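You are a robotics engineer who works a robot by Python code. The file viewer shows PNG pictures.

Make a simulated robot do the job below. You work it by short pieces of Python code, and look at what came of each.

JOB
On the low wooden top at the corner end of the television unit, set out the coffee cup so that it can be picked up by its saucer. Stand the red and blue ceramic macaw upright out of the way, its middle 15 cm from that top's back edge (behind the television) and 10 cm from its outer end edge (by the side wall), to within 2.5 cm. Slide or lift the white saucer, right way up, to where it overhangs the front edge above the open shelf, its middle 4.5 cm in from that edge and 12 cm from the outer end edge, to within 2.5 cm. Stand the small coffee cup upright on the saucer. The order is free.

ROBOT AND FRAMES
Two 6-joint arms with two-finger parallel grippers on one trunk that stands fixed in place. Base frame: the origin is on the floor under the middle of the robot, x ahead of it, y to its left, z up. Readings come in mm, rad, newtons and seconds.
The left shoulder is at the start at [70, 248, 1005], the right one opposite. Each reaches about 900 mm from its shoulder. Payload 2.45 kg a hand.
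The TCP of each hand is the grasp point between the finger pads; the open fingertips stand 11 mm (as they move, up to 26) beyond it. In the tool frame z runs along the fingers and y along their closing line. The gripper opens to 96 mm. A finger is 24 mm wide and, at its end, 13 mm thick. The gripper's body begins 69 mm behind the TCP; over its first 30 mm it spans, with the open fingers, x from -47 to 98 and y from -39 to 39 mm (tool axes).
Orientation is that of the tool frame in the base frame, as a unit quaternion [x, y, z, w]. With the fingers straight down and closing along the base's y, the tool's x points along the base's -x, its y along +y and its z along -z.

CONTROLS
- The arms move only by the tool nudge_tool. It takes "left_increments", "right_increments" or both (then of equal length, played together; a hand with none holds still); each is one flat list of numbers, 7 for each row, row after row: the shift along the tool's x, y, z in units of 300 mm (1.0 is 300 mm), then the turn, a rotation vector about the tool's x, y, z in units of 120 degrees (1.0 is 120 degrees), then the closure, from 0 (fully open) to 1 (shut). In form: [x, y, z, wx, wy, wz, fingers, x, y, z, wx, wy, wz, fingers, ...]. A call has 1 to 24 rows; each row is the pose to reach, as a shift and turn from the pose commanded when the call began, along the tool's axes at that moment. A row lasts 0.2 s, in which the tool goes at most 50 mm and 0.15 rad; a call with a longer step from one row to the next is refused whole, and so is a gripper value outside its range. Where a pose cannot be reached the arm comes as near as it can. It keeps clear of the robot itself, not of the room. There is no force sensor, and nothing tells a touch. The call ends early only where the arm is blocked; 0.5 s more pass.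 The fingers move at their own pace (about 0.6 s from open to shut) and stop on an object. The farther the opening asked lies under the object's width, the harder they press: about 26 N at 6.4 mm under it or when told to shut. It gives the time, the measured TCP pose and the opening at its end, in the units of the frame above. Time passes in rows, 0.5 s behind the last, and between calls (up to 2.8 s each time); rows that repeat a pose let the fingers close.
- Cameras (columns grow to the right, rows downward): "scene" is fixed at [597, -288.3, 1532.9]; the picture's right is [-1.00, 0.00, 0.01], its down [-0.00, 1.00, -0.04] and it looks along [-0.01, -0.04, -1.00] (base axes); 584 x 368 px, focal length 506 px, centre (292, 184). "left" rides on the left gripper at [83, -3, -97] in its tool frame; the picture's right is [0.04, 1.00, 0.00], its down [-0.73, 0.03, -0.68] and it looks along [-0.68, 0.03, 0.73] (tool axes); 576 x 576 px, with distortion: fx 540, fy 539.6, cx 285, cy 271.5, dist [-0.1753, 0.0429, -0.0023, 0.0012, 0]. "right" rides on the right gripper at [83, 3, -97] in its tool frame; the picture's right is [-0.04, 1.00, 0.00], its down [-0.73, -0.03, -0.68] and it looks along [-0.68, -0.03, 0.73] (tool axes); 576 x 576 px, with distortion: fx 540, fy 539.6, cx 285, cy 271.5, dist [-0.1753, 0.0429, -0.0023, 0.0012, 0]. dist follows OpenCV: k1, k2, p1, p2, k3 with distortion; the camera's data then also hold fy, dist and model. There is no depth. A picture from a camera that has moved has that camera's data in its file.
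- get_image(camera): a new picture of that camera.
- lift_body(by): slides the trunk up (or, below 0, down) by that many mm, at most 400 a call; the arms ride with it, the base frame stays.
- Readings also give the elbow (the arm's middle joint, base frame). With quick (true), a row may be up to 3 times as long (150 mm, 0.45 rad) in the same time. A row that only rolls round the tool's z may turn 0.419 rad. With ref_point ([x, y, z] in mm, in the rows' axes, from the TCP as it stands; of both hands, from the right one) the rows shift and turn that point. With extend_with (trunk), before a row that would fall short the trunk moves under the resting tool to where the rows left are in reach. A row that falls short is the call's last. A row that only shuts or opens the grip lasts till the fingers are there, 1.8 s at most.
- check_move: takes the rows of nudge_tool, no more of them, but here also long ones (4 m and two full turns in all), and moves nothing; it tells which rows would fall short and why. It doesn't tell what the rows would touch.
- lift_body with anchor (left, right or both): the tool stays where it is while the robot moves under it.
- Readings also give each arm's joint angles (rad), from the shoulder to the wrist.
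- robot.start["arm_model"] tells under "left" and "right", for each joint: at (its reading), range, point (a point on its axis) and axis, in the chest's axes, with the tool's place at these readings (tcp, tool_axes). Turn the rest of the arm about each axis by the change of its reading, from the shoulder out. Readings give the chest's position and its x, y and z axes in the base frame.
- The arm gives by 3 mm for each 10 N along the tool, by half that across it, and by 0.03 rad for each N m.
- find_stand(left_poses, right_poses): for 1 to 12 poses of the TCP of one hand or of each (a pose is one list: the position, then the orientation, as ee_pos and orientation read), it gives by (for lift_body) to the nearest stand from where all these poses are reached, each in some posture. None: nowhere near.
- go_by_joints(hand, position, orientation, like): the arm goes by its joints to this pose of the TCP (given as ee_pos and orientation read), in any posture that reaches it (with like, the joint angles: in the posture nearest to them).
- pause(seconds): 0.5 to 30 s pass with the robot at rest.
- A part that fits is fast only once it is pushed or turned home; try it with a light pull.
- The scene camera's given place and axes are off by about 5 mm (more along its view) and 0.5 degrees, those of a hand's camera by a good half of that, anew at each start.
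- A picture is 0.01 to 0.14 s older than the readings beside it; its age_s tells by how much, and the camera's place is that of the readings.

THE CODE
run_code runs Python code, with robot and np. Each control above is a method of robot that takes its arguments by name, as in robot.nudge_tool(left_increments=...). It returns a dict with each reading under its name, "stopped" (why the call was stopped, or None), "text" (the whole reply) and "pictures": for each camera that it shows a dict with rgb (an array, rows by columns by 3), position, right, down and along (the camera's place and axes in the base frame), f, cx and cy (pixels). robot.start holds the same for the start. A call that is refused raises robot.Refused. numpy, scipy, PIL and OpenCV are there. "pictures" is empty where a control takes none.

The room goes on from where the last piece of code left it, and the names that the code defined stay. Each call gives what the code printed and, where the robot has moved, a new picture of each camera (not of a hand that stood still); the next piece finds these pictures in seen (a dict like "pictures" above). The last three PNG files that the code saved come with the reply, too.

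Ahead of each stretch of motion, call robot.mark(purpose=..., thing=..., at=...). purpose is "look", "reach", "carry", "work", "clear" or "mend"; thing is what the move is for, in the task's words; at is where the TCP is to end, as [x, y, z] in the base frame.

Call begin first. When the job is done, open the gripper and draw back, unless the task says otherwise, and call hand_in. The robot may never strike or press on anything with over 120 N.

Request:
begin()

```text
The code runs in /workdir/runs/start0.
t: 0.0
left_ee_pos: [563.0, 248.2, 780.5]
left_orientation: [0.0, 1.0, -0.001, 0.0]
left_opening: 96.1
left_joint angles: [2.314, 0.0, 0.0, 1.751, 0.0, -0.559, 0.0]
left_elbow: [368.4, 247.3, 1237.0]
right_ee_pos: [346.2, -371.1, 858.4]
right_orientation: [0.0, 1.0, 0.0, -0.002]
right_opening: 96.0
right_joint angles: [2.969, 0.845, 0.0, 2.424, 1.957, 0.92, -2.353]
right_elbow: [143.5, -528.5, 1247.5]
trunk travel left (down, up): [-490.0, 350.0]
chest position: [4.0, -0.3, 1004.6]
chest axes: [[1.0, -0.0004, -0.0032], [0.0004, 1.0, 0.001], [0.0032, -0.001, 1.0]]
at 0 s; pictures: scene, right, left
```

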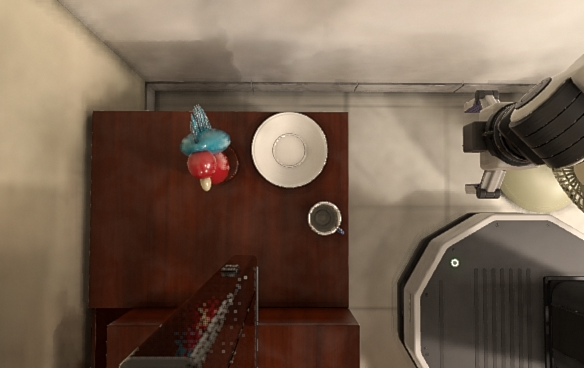

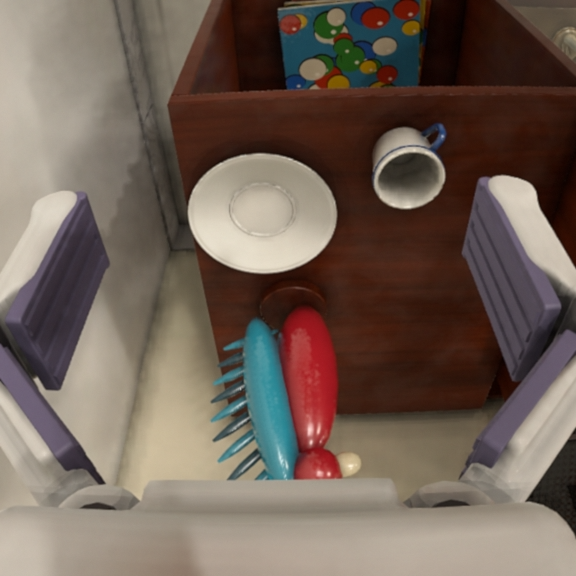

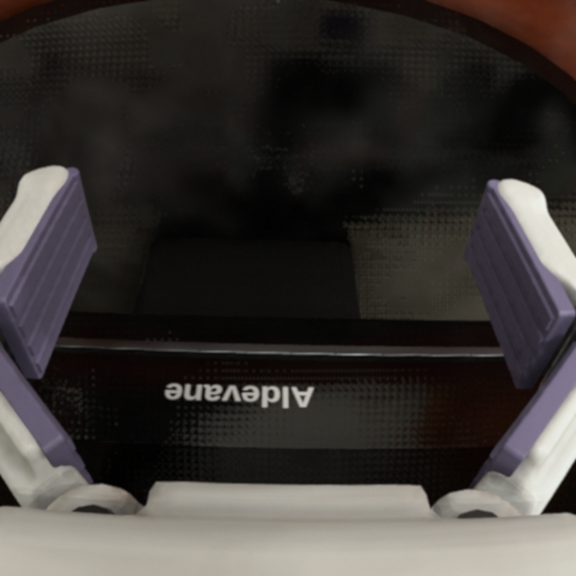

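```python
import numpy as np, cv2
from PIL import Image
s=robot.start
for k,v in s.items():
    if k=='pictures':
        for c,p in v.items():
            print(c,{kk:vv for kk,vv in p.items() if kk!='rgb'})
    elif k!='text': print(k,v)
P0=s['pictures']
Image.fromarray(P0['scene']['rgb']).resize((584*3,368*3),Image.LANCZOS).save('scene3.png')
Image.fromarray(P0['right']['rgb']).resize((576*2,576*2),Image.LANCZOS).save('right2.png')
```

```text
stopped None
t 0.0
left_ee_pos [563.0, 248.2, 780.5]
left_orientation [0.0, 1.0, -0.001, 0.0]
left_opening 96.1
left_joint angles [2.314, 0.0, 0.0, 1.751, 0.0, -0.559, 0.0]
left_elbow [368.4, 247.3, 1237.0]
right_ee_pos [346.2, -371.1, 858.4]
right_orientation [0.0, 1.0, 0.0, -0.002]
right_opening 96.0
right_joint angles [2.969, 0.845, 0.0, 2.424, 1.957, 0.92, -2.353]
right_elbow [143.5, -528.5, 1247.5]
trunk travel left (down, up) [-490.0, 350.0]
chest position [4.0, -0.3, 1004.6]
chest axes [[1.0, -0.0004, -0.0032], [0.0004, 1.0, 0.001], [0.0032, -0.001, 1.0]]
scene {'position': array([ 597. , -288.3, 1532.9]), 'right': array([-9.999e-01,  4.000e-04,  1.280e-02]), 'down': array([-1.000e-04,  9.991e-01, -4.180e-02]), 'along': array([-0.0128, -0.0418, -0.999 ]), 'f': 505.5, 'cx': 292.0, 'cy': 184.0, 'age_s': 0.039}
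right {'position': array([ 264.3, -368. ,  954.6]), 'right': array([4.040e-02, 9.992e-01, 6.000e-04]), 'down': array([ 0.7351, -0.0301,  0.6773]), 'along': array([ 0.6767, -0.0268, -0.7358]), 'f': 540.0, 'cx': 285.0, 'cy': 271.5, 'fy': 539.6, 'dist': array([-0.1753,  0.0429, -0.0023,  0.0012,  0.    ]), 'model': 'radial', 'age_s': 0.052}
left {'position': array([481.3, 243.9, 879.1]), 'right': array([-0.0404,  0.9992,  0.0012]), 'down': array([0.7325, 0.0288, 0.6803]), 'along': array([ 0.6796,  0.0283, -0.733 ]), 'f': 540.0, 'cx': 285.0, 'cy': 271.5, 'fy': 539.6, 'dist': array([-0.1753,  0.0429, -0.0023,  0.0012,  0.    ]), 'model': 'radial', 'age_s': 0.021}
arm_model {'left': {'at': [2.31343, 0.00017, 0.0, 1.75039, 0.00052, -0.55885, -0.0007], 'range': [[-1.15192, 2.96706], [-0.40143, 2.56563], [0.0, 0.0], [0.03491, 2.51327], [-2.86234, 2.86234], [-2.00713, 2.00713], [-3.00197, 3.00197]], 'point': [[66.7, 177.0, 0.3], [66.7, 249.3, 0.2], [149.5, 249.4, 76.7], [363.8, 249.6, 232.5], [443.4, 249.5, 165.1], [556.9, 249.3, -13.5], [557.3, 249.3, -68.5]], 'axis': [[0.0, -1.0, 0.001], [-0.6786, 0.0008, 0.7345], [0.0, 0.0, 0.0], [-0.0002, 1.0, -0.0012], [-0.5365, 0.0009, 0.8439], [0.0006, -1.0, 0.0015], [-0.0074, 0.0015, 1.0]], 'slides': [False, False, False, False, False, False, False], 'tcp': [558.4, 249.0, -220.1], 'tool_axes': [[-1.0, 0.0001, -0.0074], [0.0001, 1.0, -0.0015], [0.0074, -0.0015, -1.0]]}, 'right': {'at': [2.96828, 0.84491, 0.0, 2.42426, 1.95599, 0.92049, -2.35305], 'range': [[-1.15192, 2.96706], [-0.40143, 2.56563], [0.0, 0.0], [0.03491, 2.51327], [-2.86234, 2.86234], [-2.00713, 2.00713], [-3.00197, 3.00197]], 'point': [[66.7, -174.9, 0.6], [66.7, -247.2, 0.7], [79.4, -331.4, 74.6], [139.5, -528.0, 241.6], [220.9, -487.2, 190.8], [340.1, -368.0, 62.8], [340.3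, -368.1, 7.8]], 'axis': [[0.0, -1.0, 0.001], [0.9856, -0.0002, -0.1693], [0.0, 0.0, 0.0], [0.1266, 0.6645, 0.7365], [0.5632, 0.563, -0.6048], [-0.7092, 0.705, -0.004], [0.0033, -0.0023, -1.0]], 'slides': [False, False, False, False, False, False, False], 'tcp': [340.8, -368.5, -143.8], 'tool_axes': [[-1.0, 0.0002, -0.0033], [0.0003, 1.0, -0.0023], [0.0033, -0.0023, -1.0]]}}
at 0 s; pictures: scene3.png, right2.png
```

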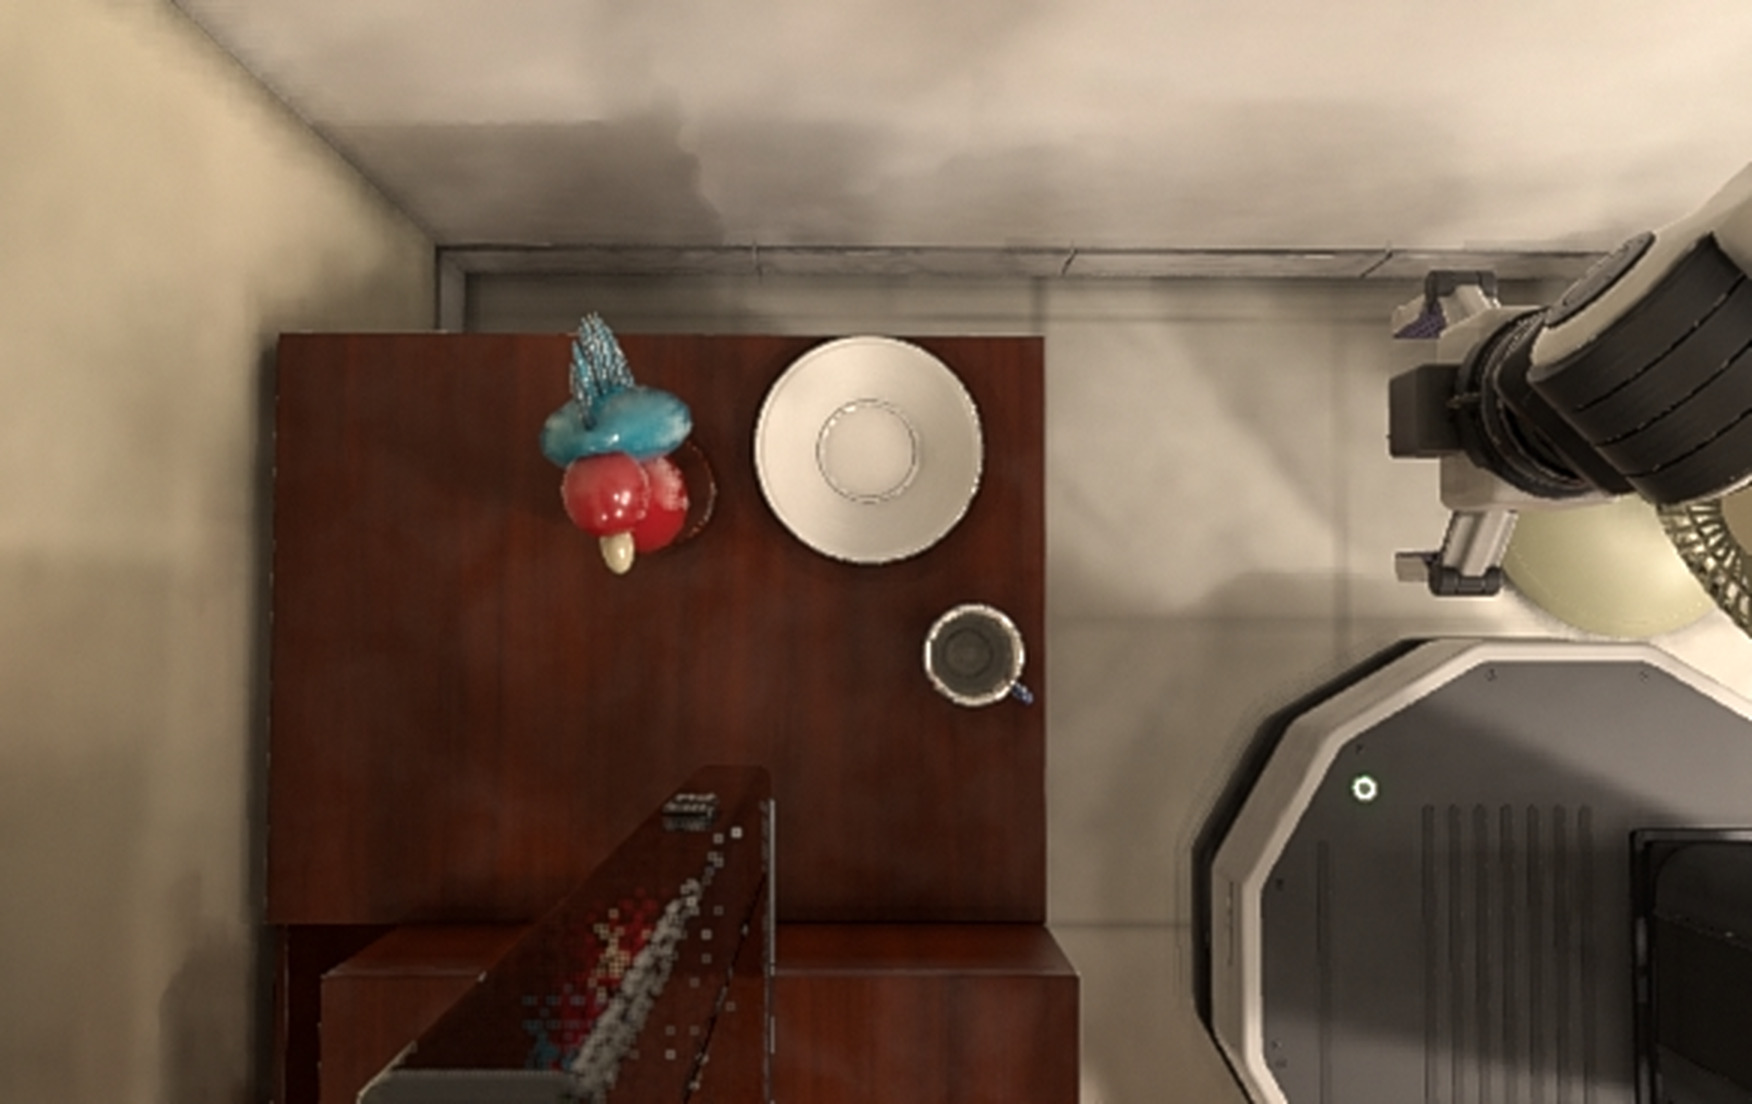

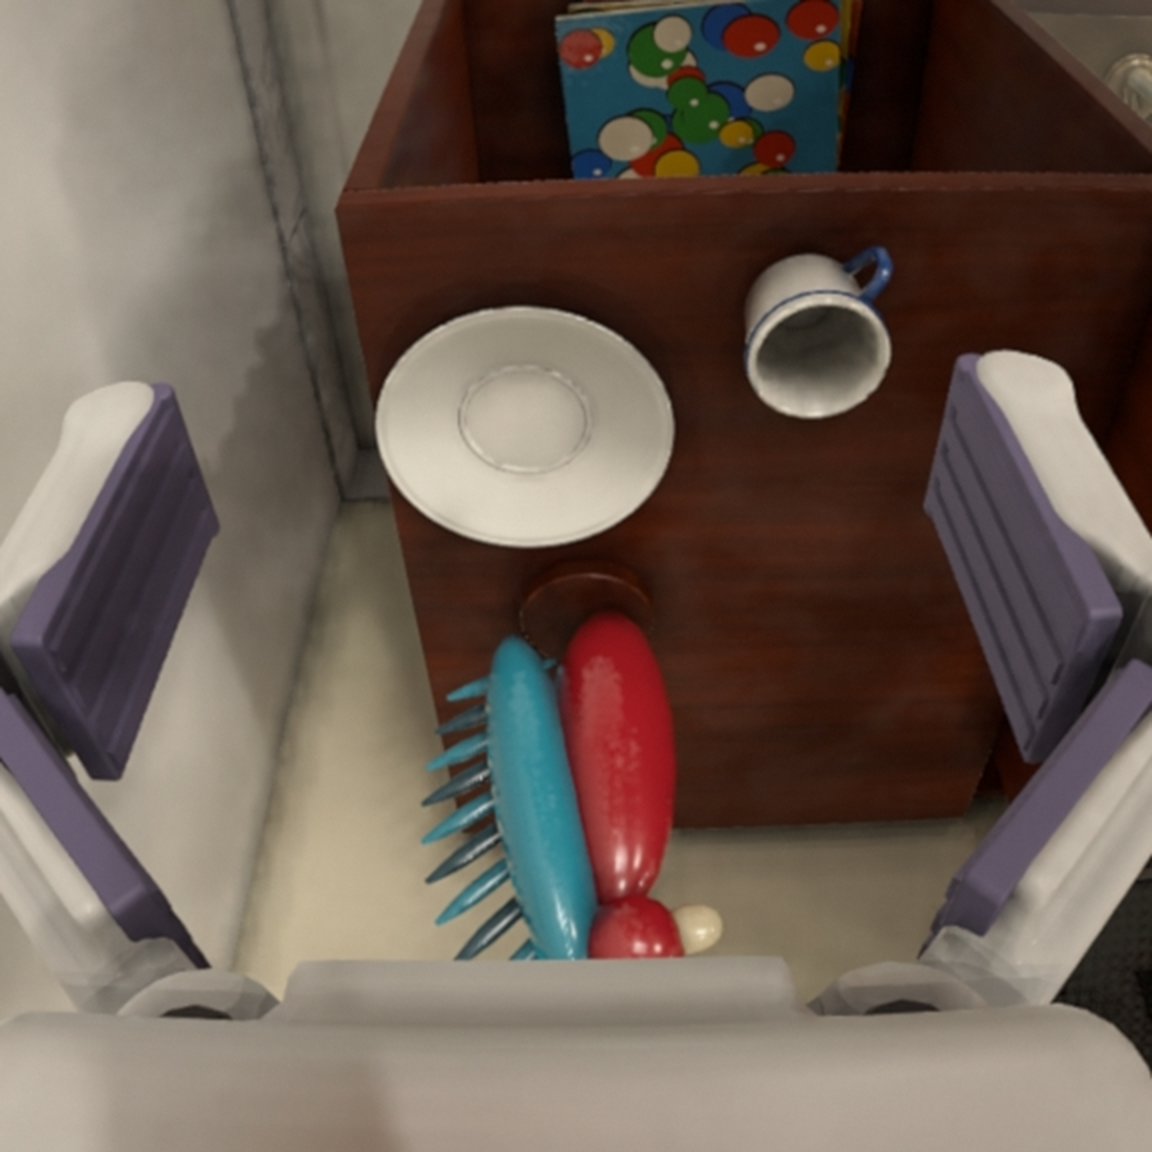

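```python
from scipy.spatial.transform import Rotation as R
from scipy.optimize import least_squares
def ray(p,u,v):
    if 'dist' in p:
        K=np.array([[p['f'],0,p['cx']],[0,p['fy'],p['cy']],[0,0,1.]])
        xy=cv2.undistortPointsIter(np.array([[[u,v]]],float),K,np.array(p['dist'],float),None,None,(3,100,1e-9))[0,0]
    else: xy=np.array([(u-p['cx'])/p['f'],(v-p['cy'])/p['f']])
    d=np.array(p['along'])+xy[0]*np.array(p['right'])+xy[1]*np.array(p['down'])
    return np.array(p['position'],float),d/np.linalg.norm(d)
def proj(p,X):
    X=np.atleast_2d(np.array(X,float))-p['position']
    z=X@p['along'];x=X@p['right']/z;y=X@p['down']/z
    if 'dist' in p:
        k1,k2,p1,p2,k3=p['dist'];r2=x*x+y*y;k=1+k1*r2+k2*r2*r2
        x,y=x*k+2*p1*x*y+p2*(r2+2*x*x),y*k+p1*(r2+2*y*y)+2*p2*x*y
    return np.stack([p['cx']+p['f']*x,p['cy']+p.get('fy',p['f'])*y],1)
def onz(p,u,v,z):
    o,d=ray(p,u,v);return o+d*(z-o[2])/d[2]
def tri(*obs):
    A=np.zeros((3,3));b=np.zeros(3);rs=[]
    for p,u,v in obs:
        o,d=ray(p,u,v);M=np.eye(3)-np.outer(d,d);A+=M;b+=M@o;rs.append((o,M))
    X=np.linalg.solve(A,b)
    return X.round(1),[round(float(np.linalg.norm(M@(X-o))),1) for o,M in rs]
def crop(p,x0,y0,x1,y1,k,name,pts=None,gamma=1.0):
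    im=p['rgb'][y0:y1,x0:x1]
    im=(255*(im/255.)**gamma).astype(np.uint8)
    im=cv2.resize(im,None,fx=k,fy=k,interpolation=cv2.INTER_CUBIC)
    if pts is not None:
        for u,v in pts:
            cv2.circle(im,(int(round((u-x0+.5)*k-.5)),int(round((v-y0+.5)*k-.5))),1,(0,255,0),-1)
    Image.fromarray(im).save(name)
S,Rc=P0['scene'],P0['right']
f3=lambda u,v:((u+.5)/3-.5,(v+.5)/3-.5)
f2=lambda u,v:((u+.5)/2-.5,(v+.5)/2-.5)
for n,a,b in [('front outer',(1044,337),(337,208)),('saucer ctr',(868,451),(524,418)),('cup rim',(974,655),(818,355)),('beak',(618,553),(697,928)),('back inner',(268,922),(968,815)),('handle',(1027,696),(884,262))]:
    print(n,tri((S,*f3(*a)),(Rc,*f2(*b))))
crop(S,160,90,360,250,7,'c1.png',gamma=0.7)
crop(Rc,180,260,400,490,5,'c2.png',gamma=0.7)
crop(Rc,160,70,470,290,5,'c3.png',gamma=0.8)
```

```text
front outer (array([ 469.4, -480.1,  504.6]), [0.9, 0.9])
saucer ctr (array([ 590. , -402.8,  504. ]), [1.9, 1.9])
cup rim (array([ 523. , -266.6,  555.4]), [3.3, 3.3])
beak (array([ 726. , -325.2,  717.5]), [2.8, 2.8])
back inner (array([995.5, -81.8, 492.8]), [0.3, 0.3])
handle (array([ 487.1, -238.8,  538.2]), [2.8, 2.8])
at 0 s; pictures: c1.png, c2.png, c3.png
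```

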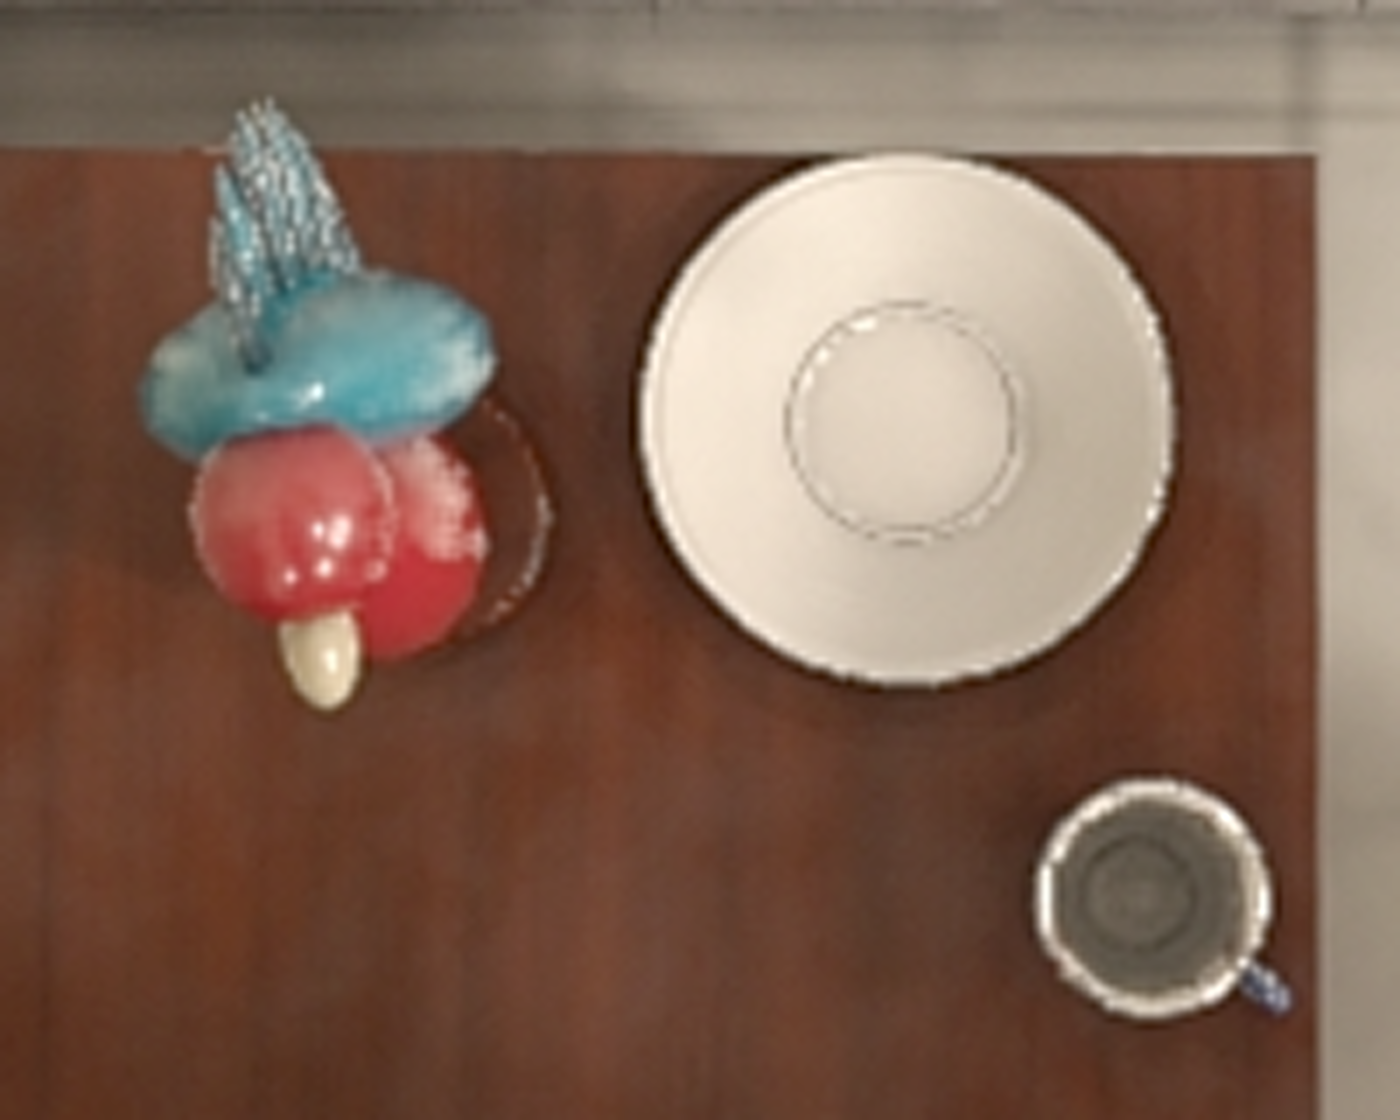

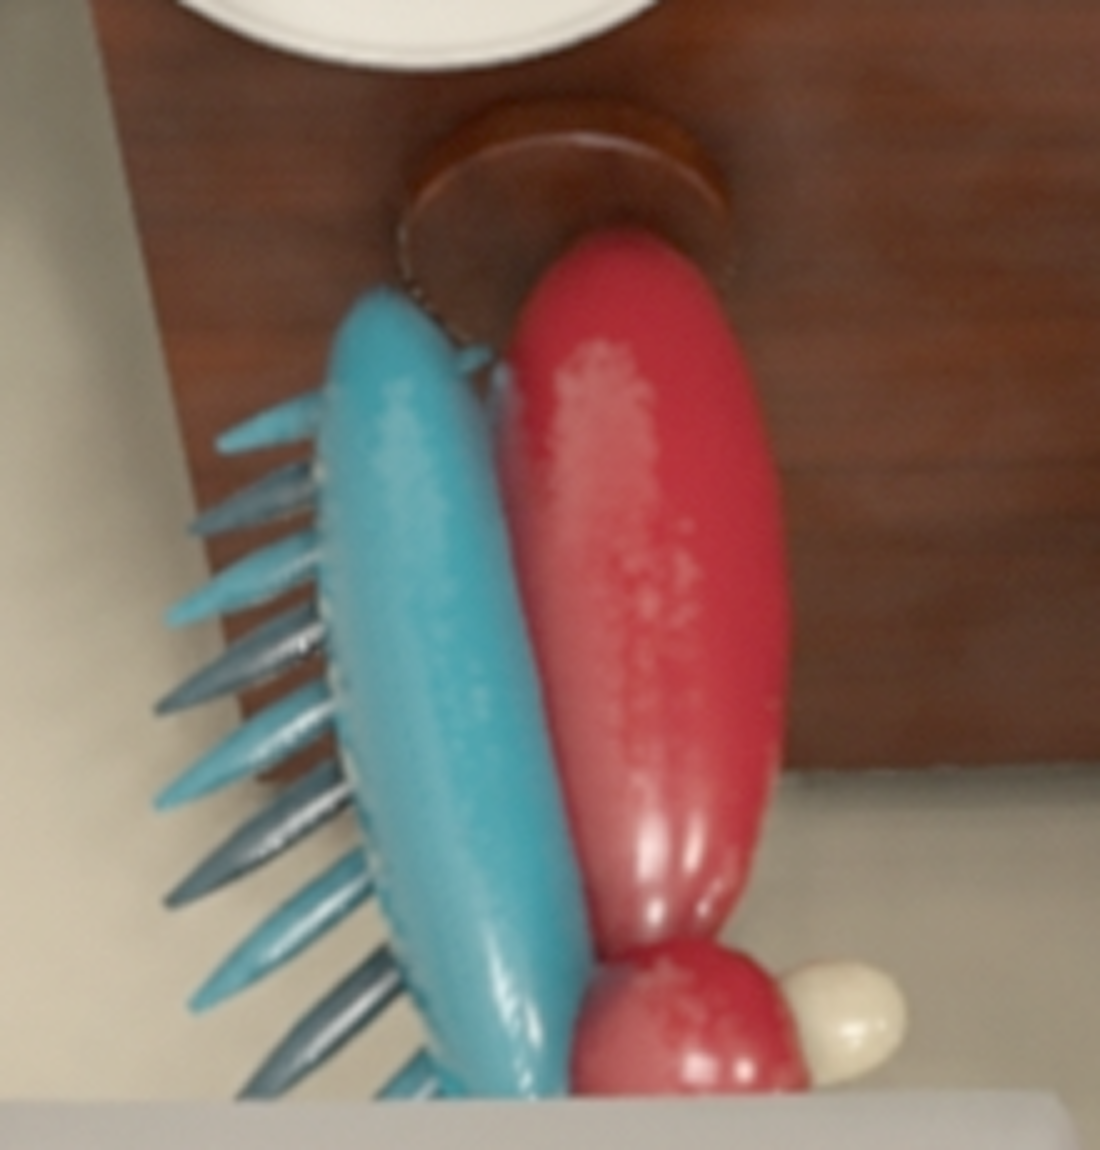

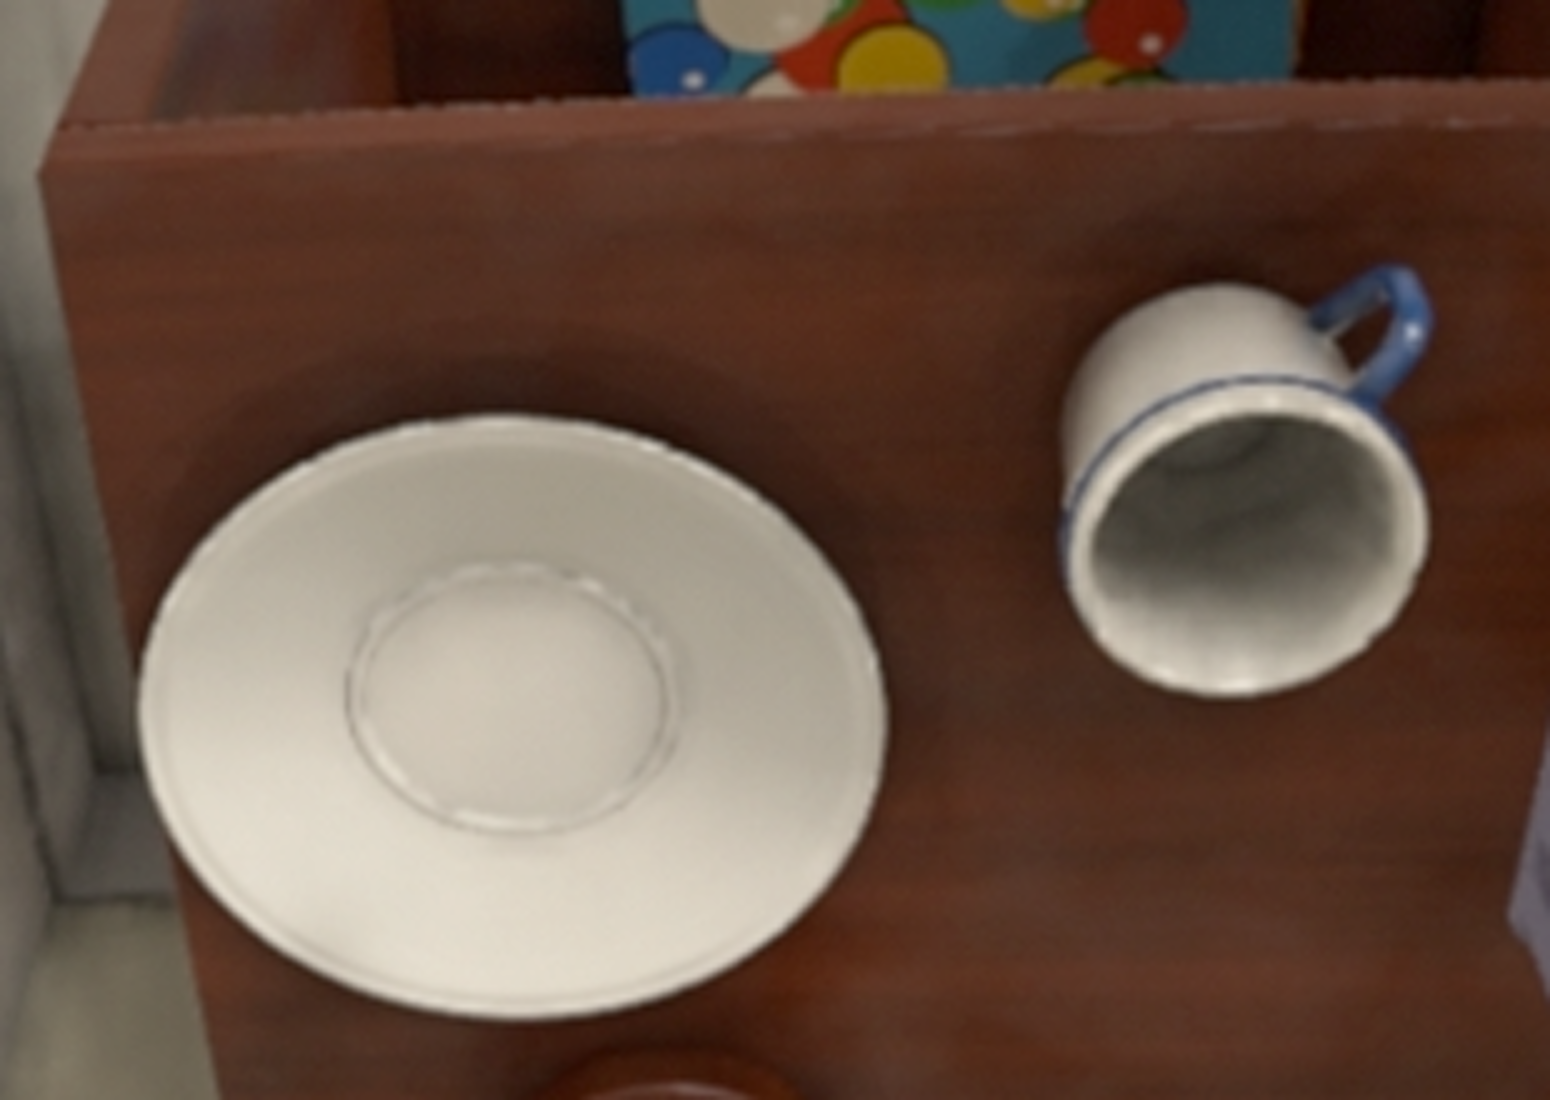

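```python
from scipy.ndimage import map_coordinates, gaussian_filter
def adj(p,d):
    q=dict(p);B=np.stack([p['right'],p['down'],p['along']],1)
    U,_,Vt=np.linalg.svd(B);B=U@Vt
    B2=B@R.from_rotvec(d[3:]).as_matrix()
    q['position']=np.array(p['position'])+B@d[:3];q['right'],q['down'],q['along']=B2.T
    return q
def snap(p,uv,nrm,w=5,sign=0,minG=4):
    g=gaussian_filter(p['rgb'].astype(float).mean(2),0.6)
    out=[];ts=np.arange(-w,w+.01,.1)
    for (u,v),n in zip(uv,nrm):
        if not(w<u<g.shape[1]-w and w<v<g.shape[0]-w): continue
        pr=map_coordinates(g,[v+ts*n[1],u+ts*n[0]],order=3,prefilter=False)
        d=np.gradient(pr,ts);d=d*sign if sign else abs(d)
        i=d.argmax()
        if d[i]>minG and 0<i<len(ts)-1: out.append((u+ts[i]*n[0],v+ts[i]*n[1]))
    return np.array(out)
def curve_snap(p,X,**k):
    uv=proj(p,X);t=np.gradient(uv,axis=0);t/=np.linalg.norm(t,axis=1)[:,None]
    return snap(p,uv,np.stack([t[:,1],-t[:,0]],1),**k)
def circ(c,r,a0=0,a1=360,n=48):
    a=np.radians(np.linspace(a0,a1,n,endpoint=False));return np.stack([c[0]+r*np.cos(a),c[1]+r*np.sin(a),c[2]+0*a],1)
def seg_snap(p,a,b,n=20,**k):
    uv=np.linspace(a,b,n);t=np.array(b,float)-a;t/=np.linalg.norm(t)
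    return snap(p,uv,[(t[1],-t[0])]*n,**k)
obs=[]  # (cam kind, pic, feature, points)
obs.append(('S',S,'front',seg_snap(S,(347.5,116),(348,300),w=3)))
obs.append(('S',S,'outer',seg_snap(S,(98,111),(185,111.3),w=3)))
obs.append(('S',S,'outer',seg_snap(S,(215,111.3),(270,111.5),n=8,w=3)))
obs.append(('S',S,'outer',seg_snap(S,(312,111.6),(344,112),n=8,w=3)))
obs.append(('S',S,'back',seg_snap(S,(92,116),(89,300),w=3)))
obs.append(('R',Rc,'outer',seg_snap(Rc,(169,110),(184,190),w=4)))
obs.append(('R',Rc,'outer',seg_snap(Rc,(195,252),(216,345),w=4)))
obs.append(('R',Rc,'back',seg_snap(Rc,(345,413),(478,408),w=4)))
obs.append(('R',Rc,'front',np.array([(160+(u+.5)/5-.5,70+(v+.5)/5-.5) for u,v in [(42,174),(800,140),(1000,131),(1150,126),(1350,124),(1450,123)]])))
for k,p in (('S',S),('R',Rc)):
    obs.append((k,p,'saucer',curve_snap(p,circ((590,-403,514),76),w=6)))
obs.append(('S',S,'cup',curve_snap(S,circ((523,-266,555),32),w=4,sign=0)))
obs.append(('R',Rc,'cup',curve_snap(Rc,circ((523,-266,555),32,-80,80,16),w=6)))
for k,p,nm,k3 in (('S',S,'o1.png',3),('R',Rc,'o2.png',2)):
    crop(p,0,0,584,576,k3,nm,np.concatenate([o[3] for o in obs if o[0]==k]))
```

```text
at 0 s; pictures: o1.png, o2.png
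```

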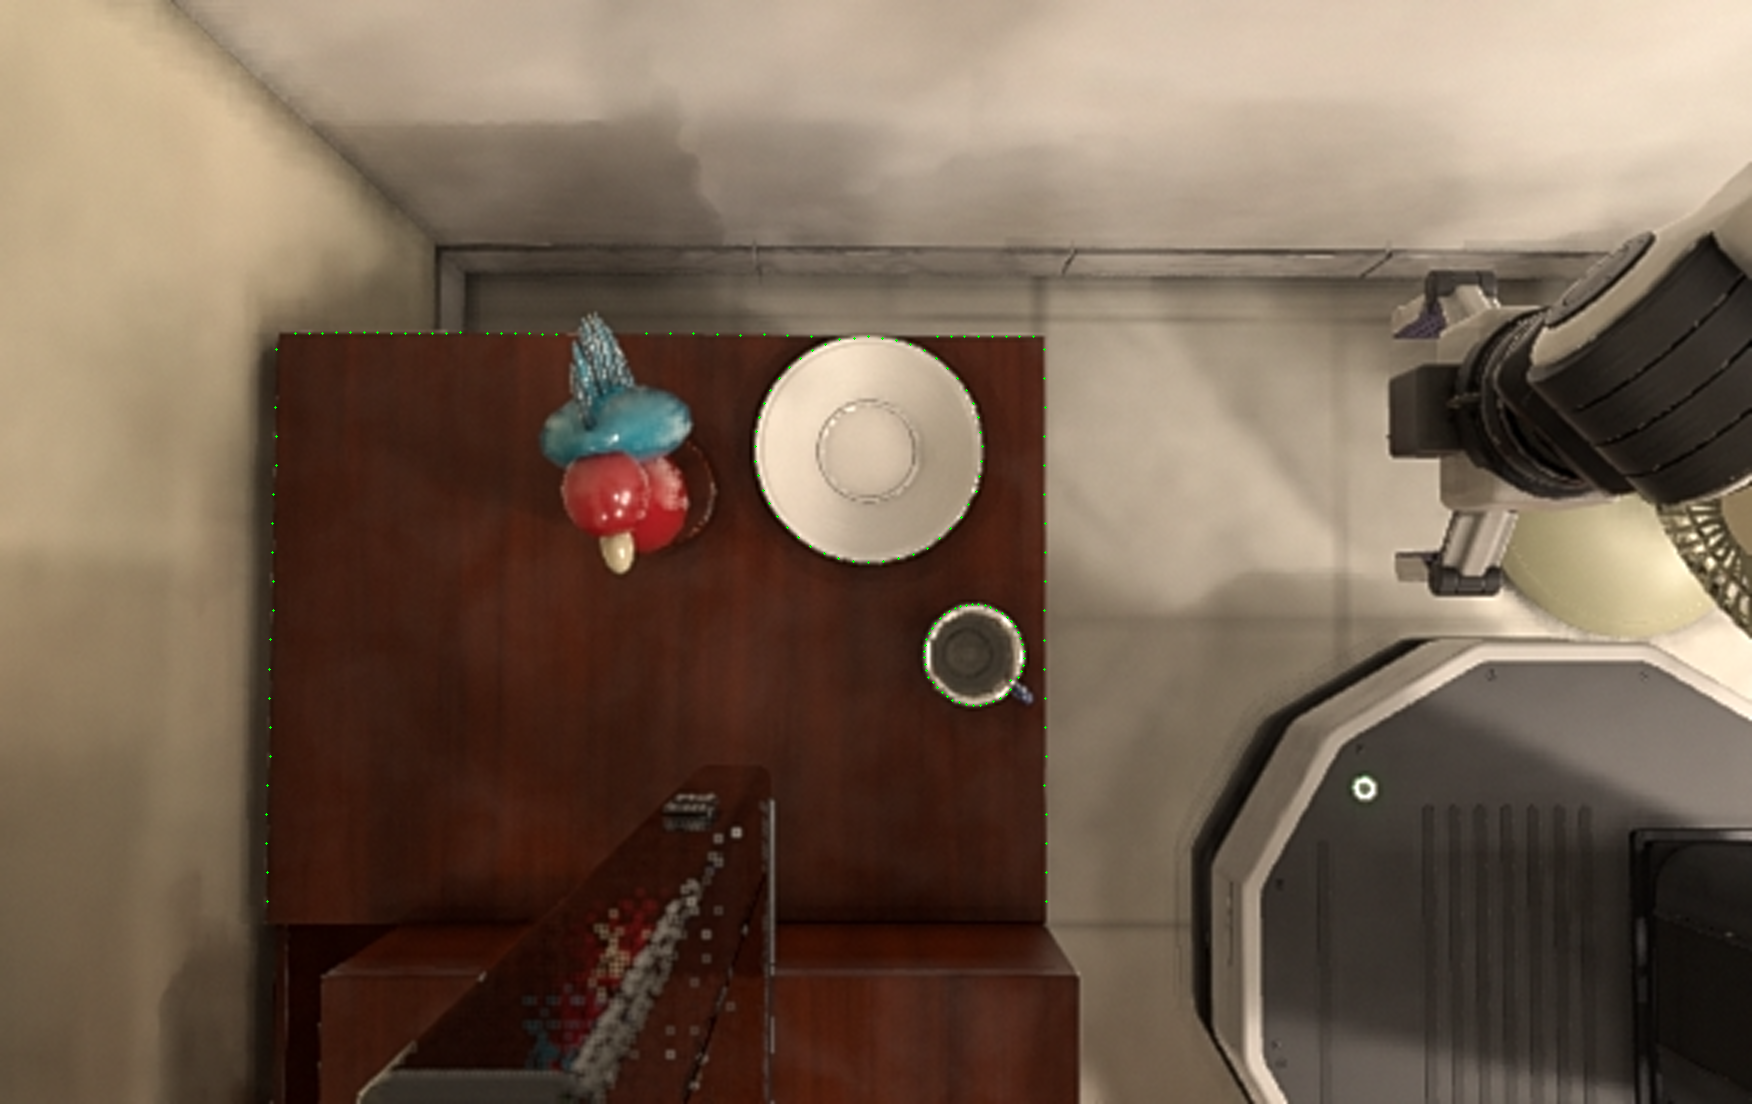

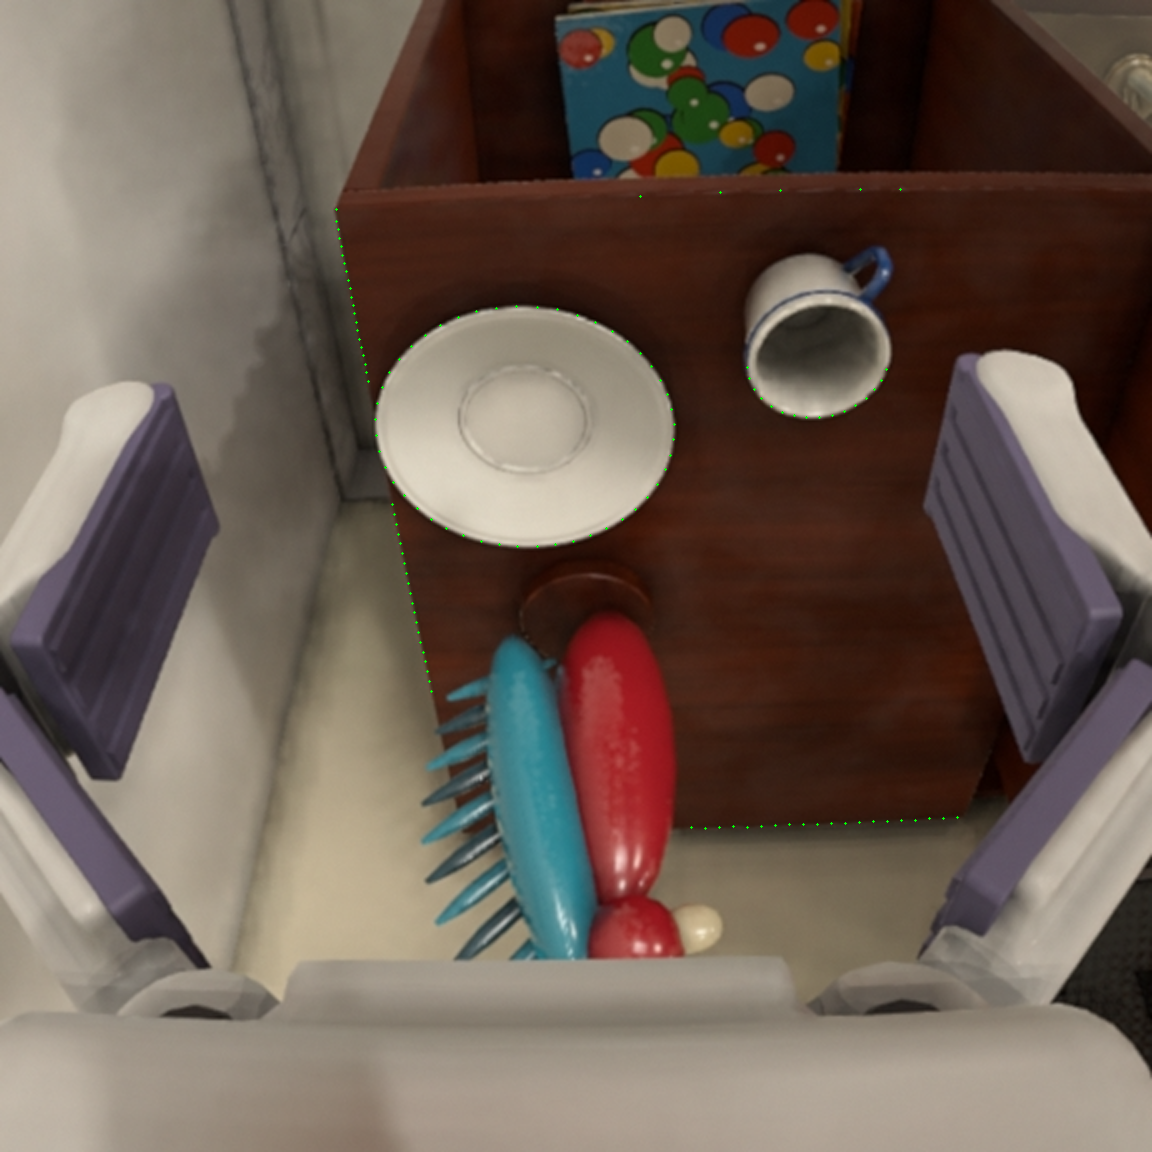

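```python
def rays(p,uv):
    uv=np.asarray(uv,float)
    if 'dist' in p:
        K=np.array([[p['f'],0,p['cx']],[0,p['fy'],p['cy']],[0,0,1.]])
        xy=cv2.undistortPointsIter(uv[:,None,:].copy(),K,np.array(p['dist'],float),None,None,(3,50,1e-10))[:,0]
    else: xy=(uv-[p['cx'],p['cy']])/p['f']
    d=p['along']+xy[:,:1]*p['right']+xy[:,1:]*p['down']
    return np.array(p['position'],float),d/np.linalg.norm(d,axis=1)[:,None]
def onzs(p,uv,z):
    o,d=rays(p,uv);t=(z-o[2])/d[:,2];return o+d*t[:,None],t
# cleaner cup rim in the scene picture
cs=curve_snap(S,circ((523,-266,555),33),w=2.5,sign=-1)
cs2=curve_snap(S,circ((523,-266,555),33),w=2.5,sign=1)
cc=proj(S,[(523,-266,555)])[0]
print(np.linalg.norm(cs-cc,axis=1).mean(),np.linalg.norm(cs2-cc,axis=1).mean(),len(cs),len(cs2))
cs=cs if np.linalg.norm(cs-cc,axis=1).mean()>np.linalg.norm(cs2-cc,axis=1).mean() else cs2
obs=[o for o in obs if not(o[0]=='S' and o[2]=='cup')]+[('S',S,'cup',cs)]
G0={'tab':[500,469,990,-480,0.],'saucer':[590,-403,514,76.],'cup':[523,-266,555,32.]}
def ba(obs,G0,show=True):
    keys=list(G0);x0=np.concatenate([np.zeros(12)]+[G0[k] for k in keys])
    def unp(x):
        G={};i=12
        for k in keys: G[k]=x[i:i+len(G0[k])];i+=len(G0[k])
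        return {'S':x[:6],'R':x[6:12]},G
    def res(x,parts=False):
        D,G=unp(x);out=[]
        for k,p,f,uv in obs:
            q=adj(p,D[k]);z,xf,xb,yo,th=G['tab']
            if f in('front','back','outer'):
                X,t=onzs(q,uv,z);a=X[:,0]-700;b=X[:,1]+400
                xx=700+a*np.cos(th)+b*np.sin(th);yy=-400-a*np.sin(th)+b*np.cos(th)
                e={'front':xx-xf,'back':xx-xb,'outer':yy-yo}[f]
            else:
                c=G[f];X,t=onzs(q,uv,c[2]);e=np.linalg.norm(X[:,:2]-c[:2],axis=1)-c[3]
            out.append(e/t*520/0.4*min(1,np.sqrt(8/len(e))))
        if parts: return out
        out.append(x[:6]/[4,4,7,.007,.007,.007]);out.append(x[6:12]/[2,2,3,.004,.004,.004])
        return np.concatenate(out)
    r=least_squares(res,x0,loss='soft_l1',x_scale='jac')
    D,G=unp(r.x);sd=np.sqrt(np.diag(np.linalg.inv(r.jac.T@r.jac)));_,Gs=unp(sd)
    if show:
        np.set_printoptions(suppress=True,precision=4,linewidth=150)
        print(D)
        for k in G: print(k,G[k].round(3),'+-',Gs[k].round(2))
        print([(o[0],o[2],round(float(np.sqrt(np.mean(e**2))),2)) for o,e in zip(obs,res(r.x,True))])
    return D,G
D,G=ba(obs,G0)
Sa,Ra=adj(S,D['S']),adj(Rc,D['R'])
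c1=lambda L:np.array([(160+(u+.5)/7-.5,90+(v+.5)/7-.5) for u,v in L])
c2=lambda L:np.array([(180+(u+.5)/5-.5,260+(v+.5)/5-.5) for u,v in L])
sil={'body':[(Sa,c1([(440,437),(470,470),(487,520),(486,560),(470,605),(440,640),(400,658),(365,657)])),
             (Ra,c2([(625,228),(680,250),(725,325),(760,420),(783,530),(790,630),(783,740),(768,830),(745,905),(570,255),(520,320),(503,420)]))],
     'wing':[(Sa,c1([(140,400),(155,355),(190,325),(330,270),(380,270),(440,285),(480,315),(497,360),(480,400),(440,428),(380,442),(190,460),(155,435)])),
             (Ra,c2([(385,287),(345,325),(325,400),(316,500),(322,620),(338,730),(365,850),(400,960),(445,1070),(430,315),(465,380),(500,490),(530,620),(560,770),(585,900)]))],
     'head':[(Sa,c1([(190,515),(205,465),(245,435),(300,425),(350,440),(385,475),(397,520),(385,570),(355,605),(270,615),(225,592),(200,555)])),
             (Ra,c2([(572,1090),(578,1020),(610,965),(680,938),(740,952),(785,1000),(806,1070)]))]}
def ell_res(c,ax,rv,views):
    M=R.from_rotvec(rv).as_matrix();out=[]
    for p,uv in views:
        o,d=rays(p,uv);o2=((o-c)@M)/ax;d2=(d@M)/ax;d2/=np.linalg.norm(d2,axis=1)[:,None]
        cl=o2-(d2@o2)[:,None]*d2;r=np.linalg.norm(cl,axis=1)
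        out.append((r-1)/np.linalg.norm(cl/r[:,None]/ax,axis=1))
    return np.concatenate(out)
init={'body':[725,-355,610,26,26,95],'wing':[725,-390,640,36,17,105],'head':[725,-358,725,23,23,25]}
E={}
for k in sil:
    r=least_squares(lambda x:np.concatenate([ell_res(x[:3],x[3:6],x[6:],sil[k]),x[6:]/[.3,.03,.1],(x[3:6]-init[k][3:])/20]),init[k]+[0,0,0.])
    E[k]=r.x;print(k,r.x.round(2),np.abs(r.fun).max().round(2))
bS=c1([(490,400),(520,435),(540,480),(547,520),(537,565),(505,610)]);bR=c2([(402,250),(420,195),(490,148),(575,136),(660,155),(715,205),(733,270),(420,305)])
r=least_squares(lambda x:np.concatenate([np.linalg.norm(onzs(p,uv,x[2])[0][:,:2]-x[:2],axis=1)-x[3] for p,uv in((Sa,bS),(Ra,bR))]),[725,-370,512,36.]);print('base',r.x,np.abs(r.fun).max())
print('beak',tri((Sa,*f3(618,553)),(Ra,*f2(697,928))))
for u,v in c2([(218,445),(190,530),(168,620),(156,710),(156,805),(166,905),(192,1008),(240,1098)]):
    o,d=ray(Ra,u,v);print((o+d*(722-o[0])/d[0]).round(0))
for uv,z in (((700,770),650),((770,770),650),((365,1090),1250),((590,1075),1250),((1000,275),0),((1000,247),80),((465,300),0)):
    print(onz(Sa,*f3(*uv),z).round())
print('step',[onz(Sa,*f3(1078,975),z).round() for z in (600,650,700)],onz(Sa,*f3(1047,922),500))
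```

```text
15.279477945032285 16.635202930968386 13 48
{'S': array([-3.787 , -1.1413,  5.8775,  0.0041, -0.0023, -0.0056]), 'R': array([ 0.2646, -0.2662, -1.9937, -0.0024, -0.0035, -0.0013])}
tab [ 492.906  475.471 1000.846 -486.852    0.002] +- [ 8.48  4.4  12.09  3.62  0.  ]
saucer [ 596.089 -406.589  513.811   76.442] +- [5.86 2.74 7.98 1.19]
cup [ 528.03  -269.528  552.933   31.992] +- [4.88 2.78 7.22 0.53]
[('S', 'front', 0.27), ('S', 'outer', 0.18), ('S', 'outer', 0.51), ('S', 'outer', 0.16), ('S', 'back', 0.51), ('R', 'outer', 0.38), ('R', 'outer', 0.15), ('R', 'back', 0.66), ('R', 'front', 0.75), ('S', 'saucer', 0.24), ('R', 'saucer', 0.21), ('R', 'cup', 0.41), ('S', 'cup', 0.16)]
body [ 735.1  -364.7   606.28   27.31   32.19   97.52   -0.02    0.      0.01] 1.57
wing [ 745.77 -399.29  615.33   46.62   -0.49  147.68    0.01   -0.08    0.3 ] 20.1
head [ 736.18 -357.81  723.46   23.21   22.04   24.93   -0.1    -0.     -0.02] 1.05
base [ 740.5707 -379.0809  508.9506   40.2999] 1.3254834808628218
beak (array([ 730.6, -327.5,  717. ]), [1.3, 1.3])
[ 722. -456.  581.]
[ 722. -460.  604.]
[ 722. -463.  628.]
[ 722. -463.  650.]
[ 722. -461.  673.]
[ 722. -457.  695.]
[ 722. -450.  717.]
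[ 722. -440.  735.]
[ 693. -205.  650.]
[ 652. -205.  650.]
[ 689. -205. 1250.]
[ 649. -208. 1250.]
[ 461. -644.    0.]
[ 468. -652.   80.]
[1003. -614.    0.]
step [array([468., -77., 600.]), array([475., -89., 650.]), array([ 482., -100.,  700.])] [474.5295 -89.585  500.    ]
at 0 s; pictures: none, as the robot has not moved
```

```python
r=least_squares(lambda x:np.concatenate([ell_res(x[:3],x[3:6],x[6:],sil['wing']),x[6:]/[.3,.03,.1]]),[737,-400,640,40,19,110,-.05,0,0],bounds=([700,-430,580,25,10,70,-.4,-.2,-.4],[770,-370,700,55,30,140,.4,.2,.4]))
E['wing']=r.x;print(r.x.round(2),np.abs(r.fun).max())
def ellpts(e,n=120):
    a,b=np.meshgrid(np.linspace(0,2*np.pi,n),np.linspace(0,np.pi,n))
    u=np.stack([np.cos(a)*np.sin(b),np.sin(a)*np.sin(b),np.cos(b)],-1).reshape(-1,3)
    return e[:3]+R.from_rotvec(e[6:9]).apply(u*e[3:6])
PT={k:ellpts(E[k],200) for k in E}
for z in range(560,760,20):
    row=[]
    for k in PT:
        q=PT[k][abs(PT[k][:,2]-z)<2]
        if len(q): row.append((k,q[:,0].min().round(),q[:,0].max().round(),q[:,1].min().round(),q[:,1].max().round()))
    print(z,[(a,)+tuple(map(float,b)) for a,*b in row])
def ori(head,pitch,roll=0):
    # heading of the fingers about z; pitch: lean from straight down towards the heading
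    return R.from_euler('z',head,degrees=True)*R.from_euler('y',-pitch,degrees=True)*R.from_quat([0,1,0,0])*R.from_euler('z',roll,degrees=True)
for pitch in (30,45,60,75,90):
  for z in (640,680,720):
    a=list((736,-375,z))+list(ori(-25,pitch).as_quat());b=list((850,-383,z))+list(ori(-15,pitch).as_quat())
    o=robot.find_stand(right_poses=[a,b]);print(pitch,z,o['text'][:150] if isinstance(o,dict) else o)
```

```text
[ 744.08 -405.32  630.94   42.88   22.58  112.48   -0.17    0.      0.16] 2.9560026927570653
560 [('body', 711.0, 759.0, -394.0, -337.0), ('wing', 712.0, 778.0, -435.0, -398.0)]
580 [('body', 709.0, 761.0, -396.0, -334.0), ('wing', 707.0, 783.0, -435.0, -392.0)]
600 [('body', 708.0, 762.0, -397.0, -333.0), ('wing', 704.0, 785.0, -433.0, -388.0)]
620 [('body', 708.0, 762.0, -396.0, -333.0), ('wing', 702.0, 787.0, -431.0, -383.0)]
640 [('body', 709.0, 761.0, -394.0, -334.0), ('wing', 702.0, 786.0, -428.0, -380.0)]
660 [('body', 712.0, 758.0, -391.0, -337.0), ('wing', 703.0, 785.0, -424.0, -378.0)]
680 [('body', 717.0, 754.0, -385.0, -342.0), ('wing', 705.0, 782.0, -419.0, -376.0)]
700 [('body', 726.0, 744.0, -374.0, -353.0), ('wing', 710.0, 777.0, -413.0, -376.0), ('head', 724.0, 748.0, -369.0, -347.0)]
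720 [('wing', 717.0, 769.0, -406.0, -377.0), ('head', 713.0, 759.0, -380.0, -336.0)]
740 [('wing', 732.0, 754.0, -394.0, -382.0), ('head', 717.0, 755.0, -375.0, -340.0)]
30 640 by: None
30 680 by: None
30 720 by: None
45 640 by: -200.0
45 680 by: -100.0
45 720 by: -100.0
60 640 by: -200.0
60 680 by: -200.0
60 720 by: -100.0
75 640 by: -300.0
75 680 by: -200.0
75 720 by: -200.0
90 640 by: -300.0
90 680 by: -300.0
90 720 by: -200.0
at 0 s; pictures: scene
```

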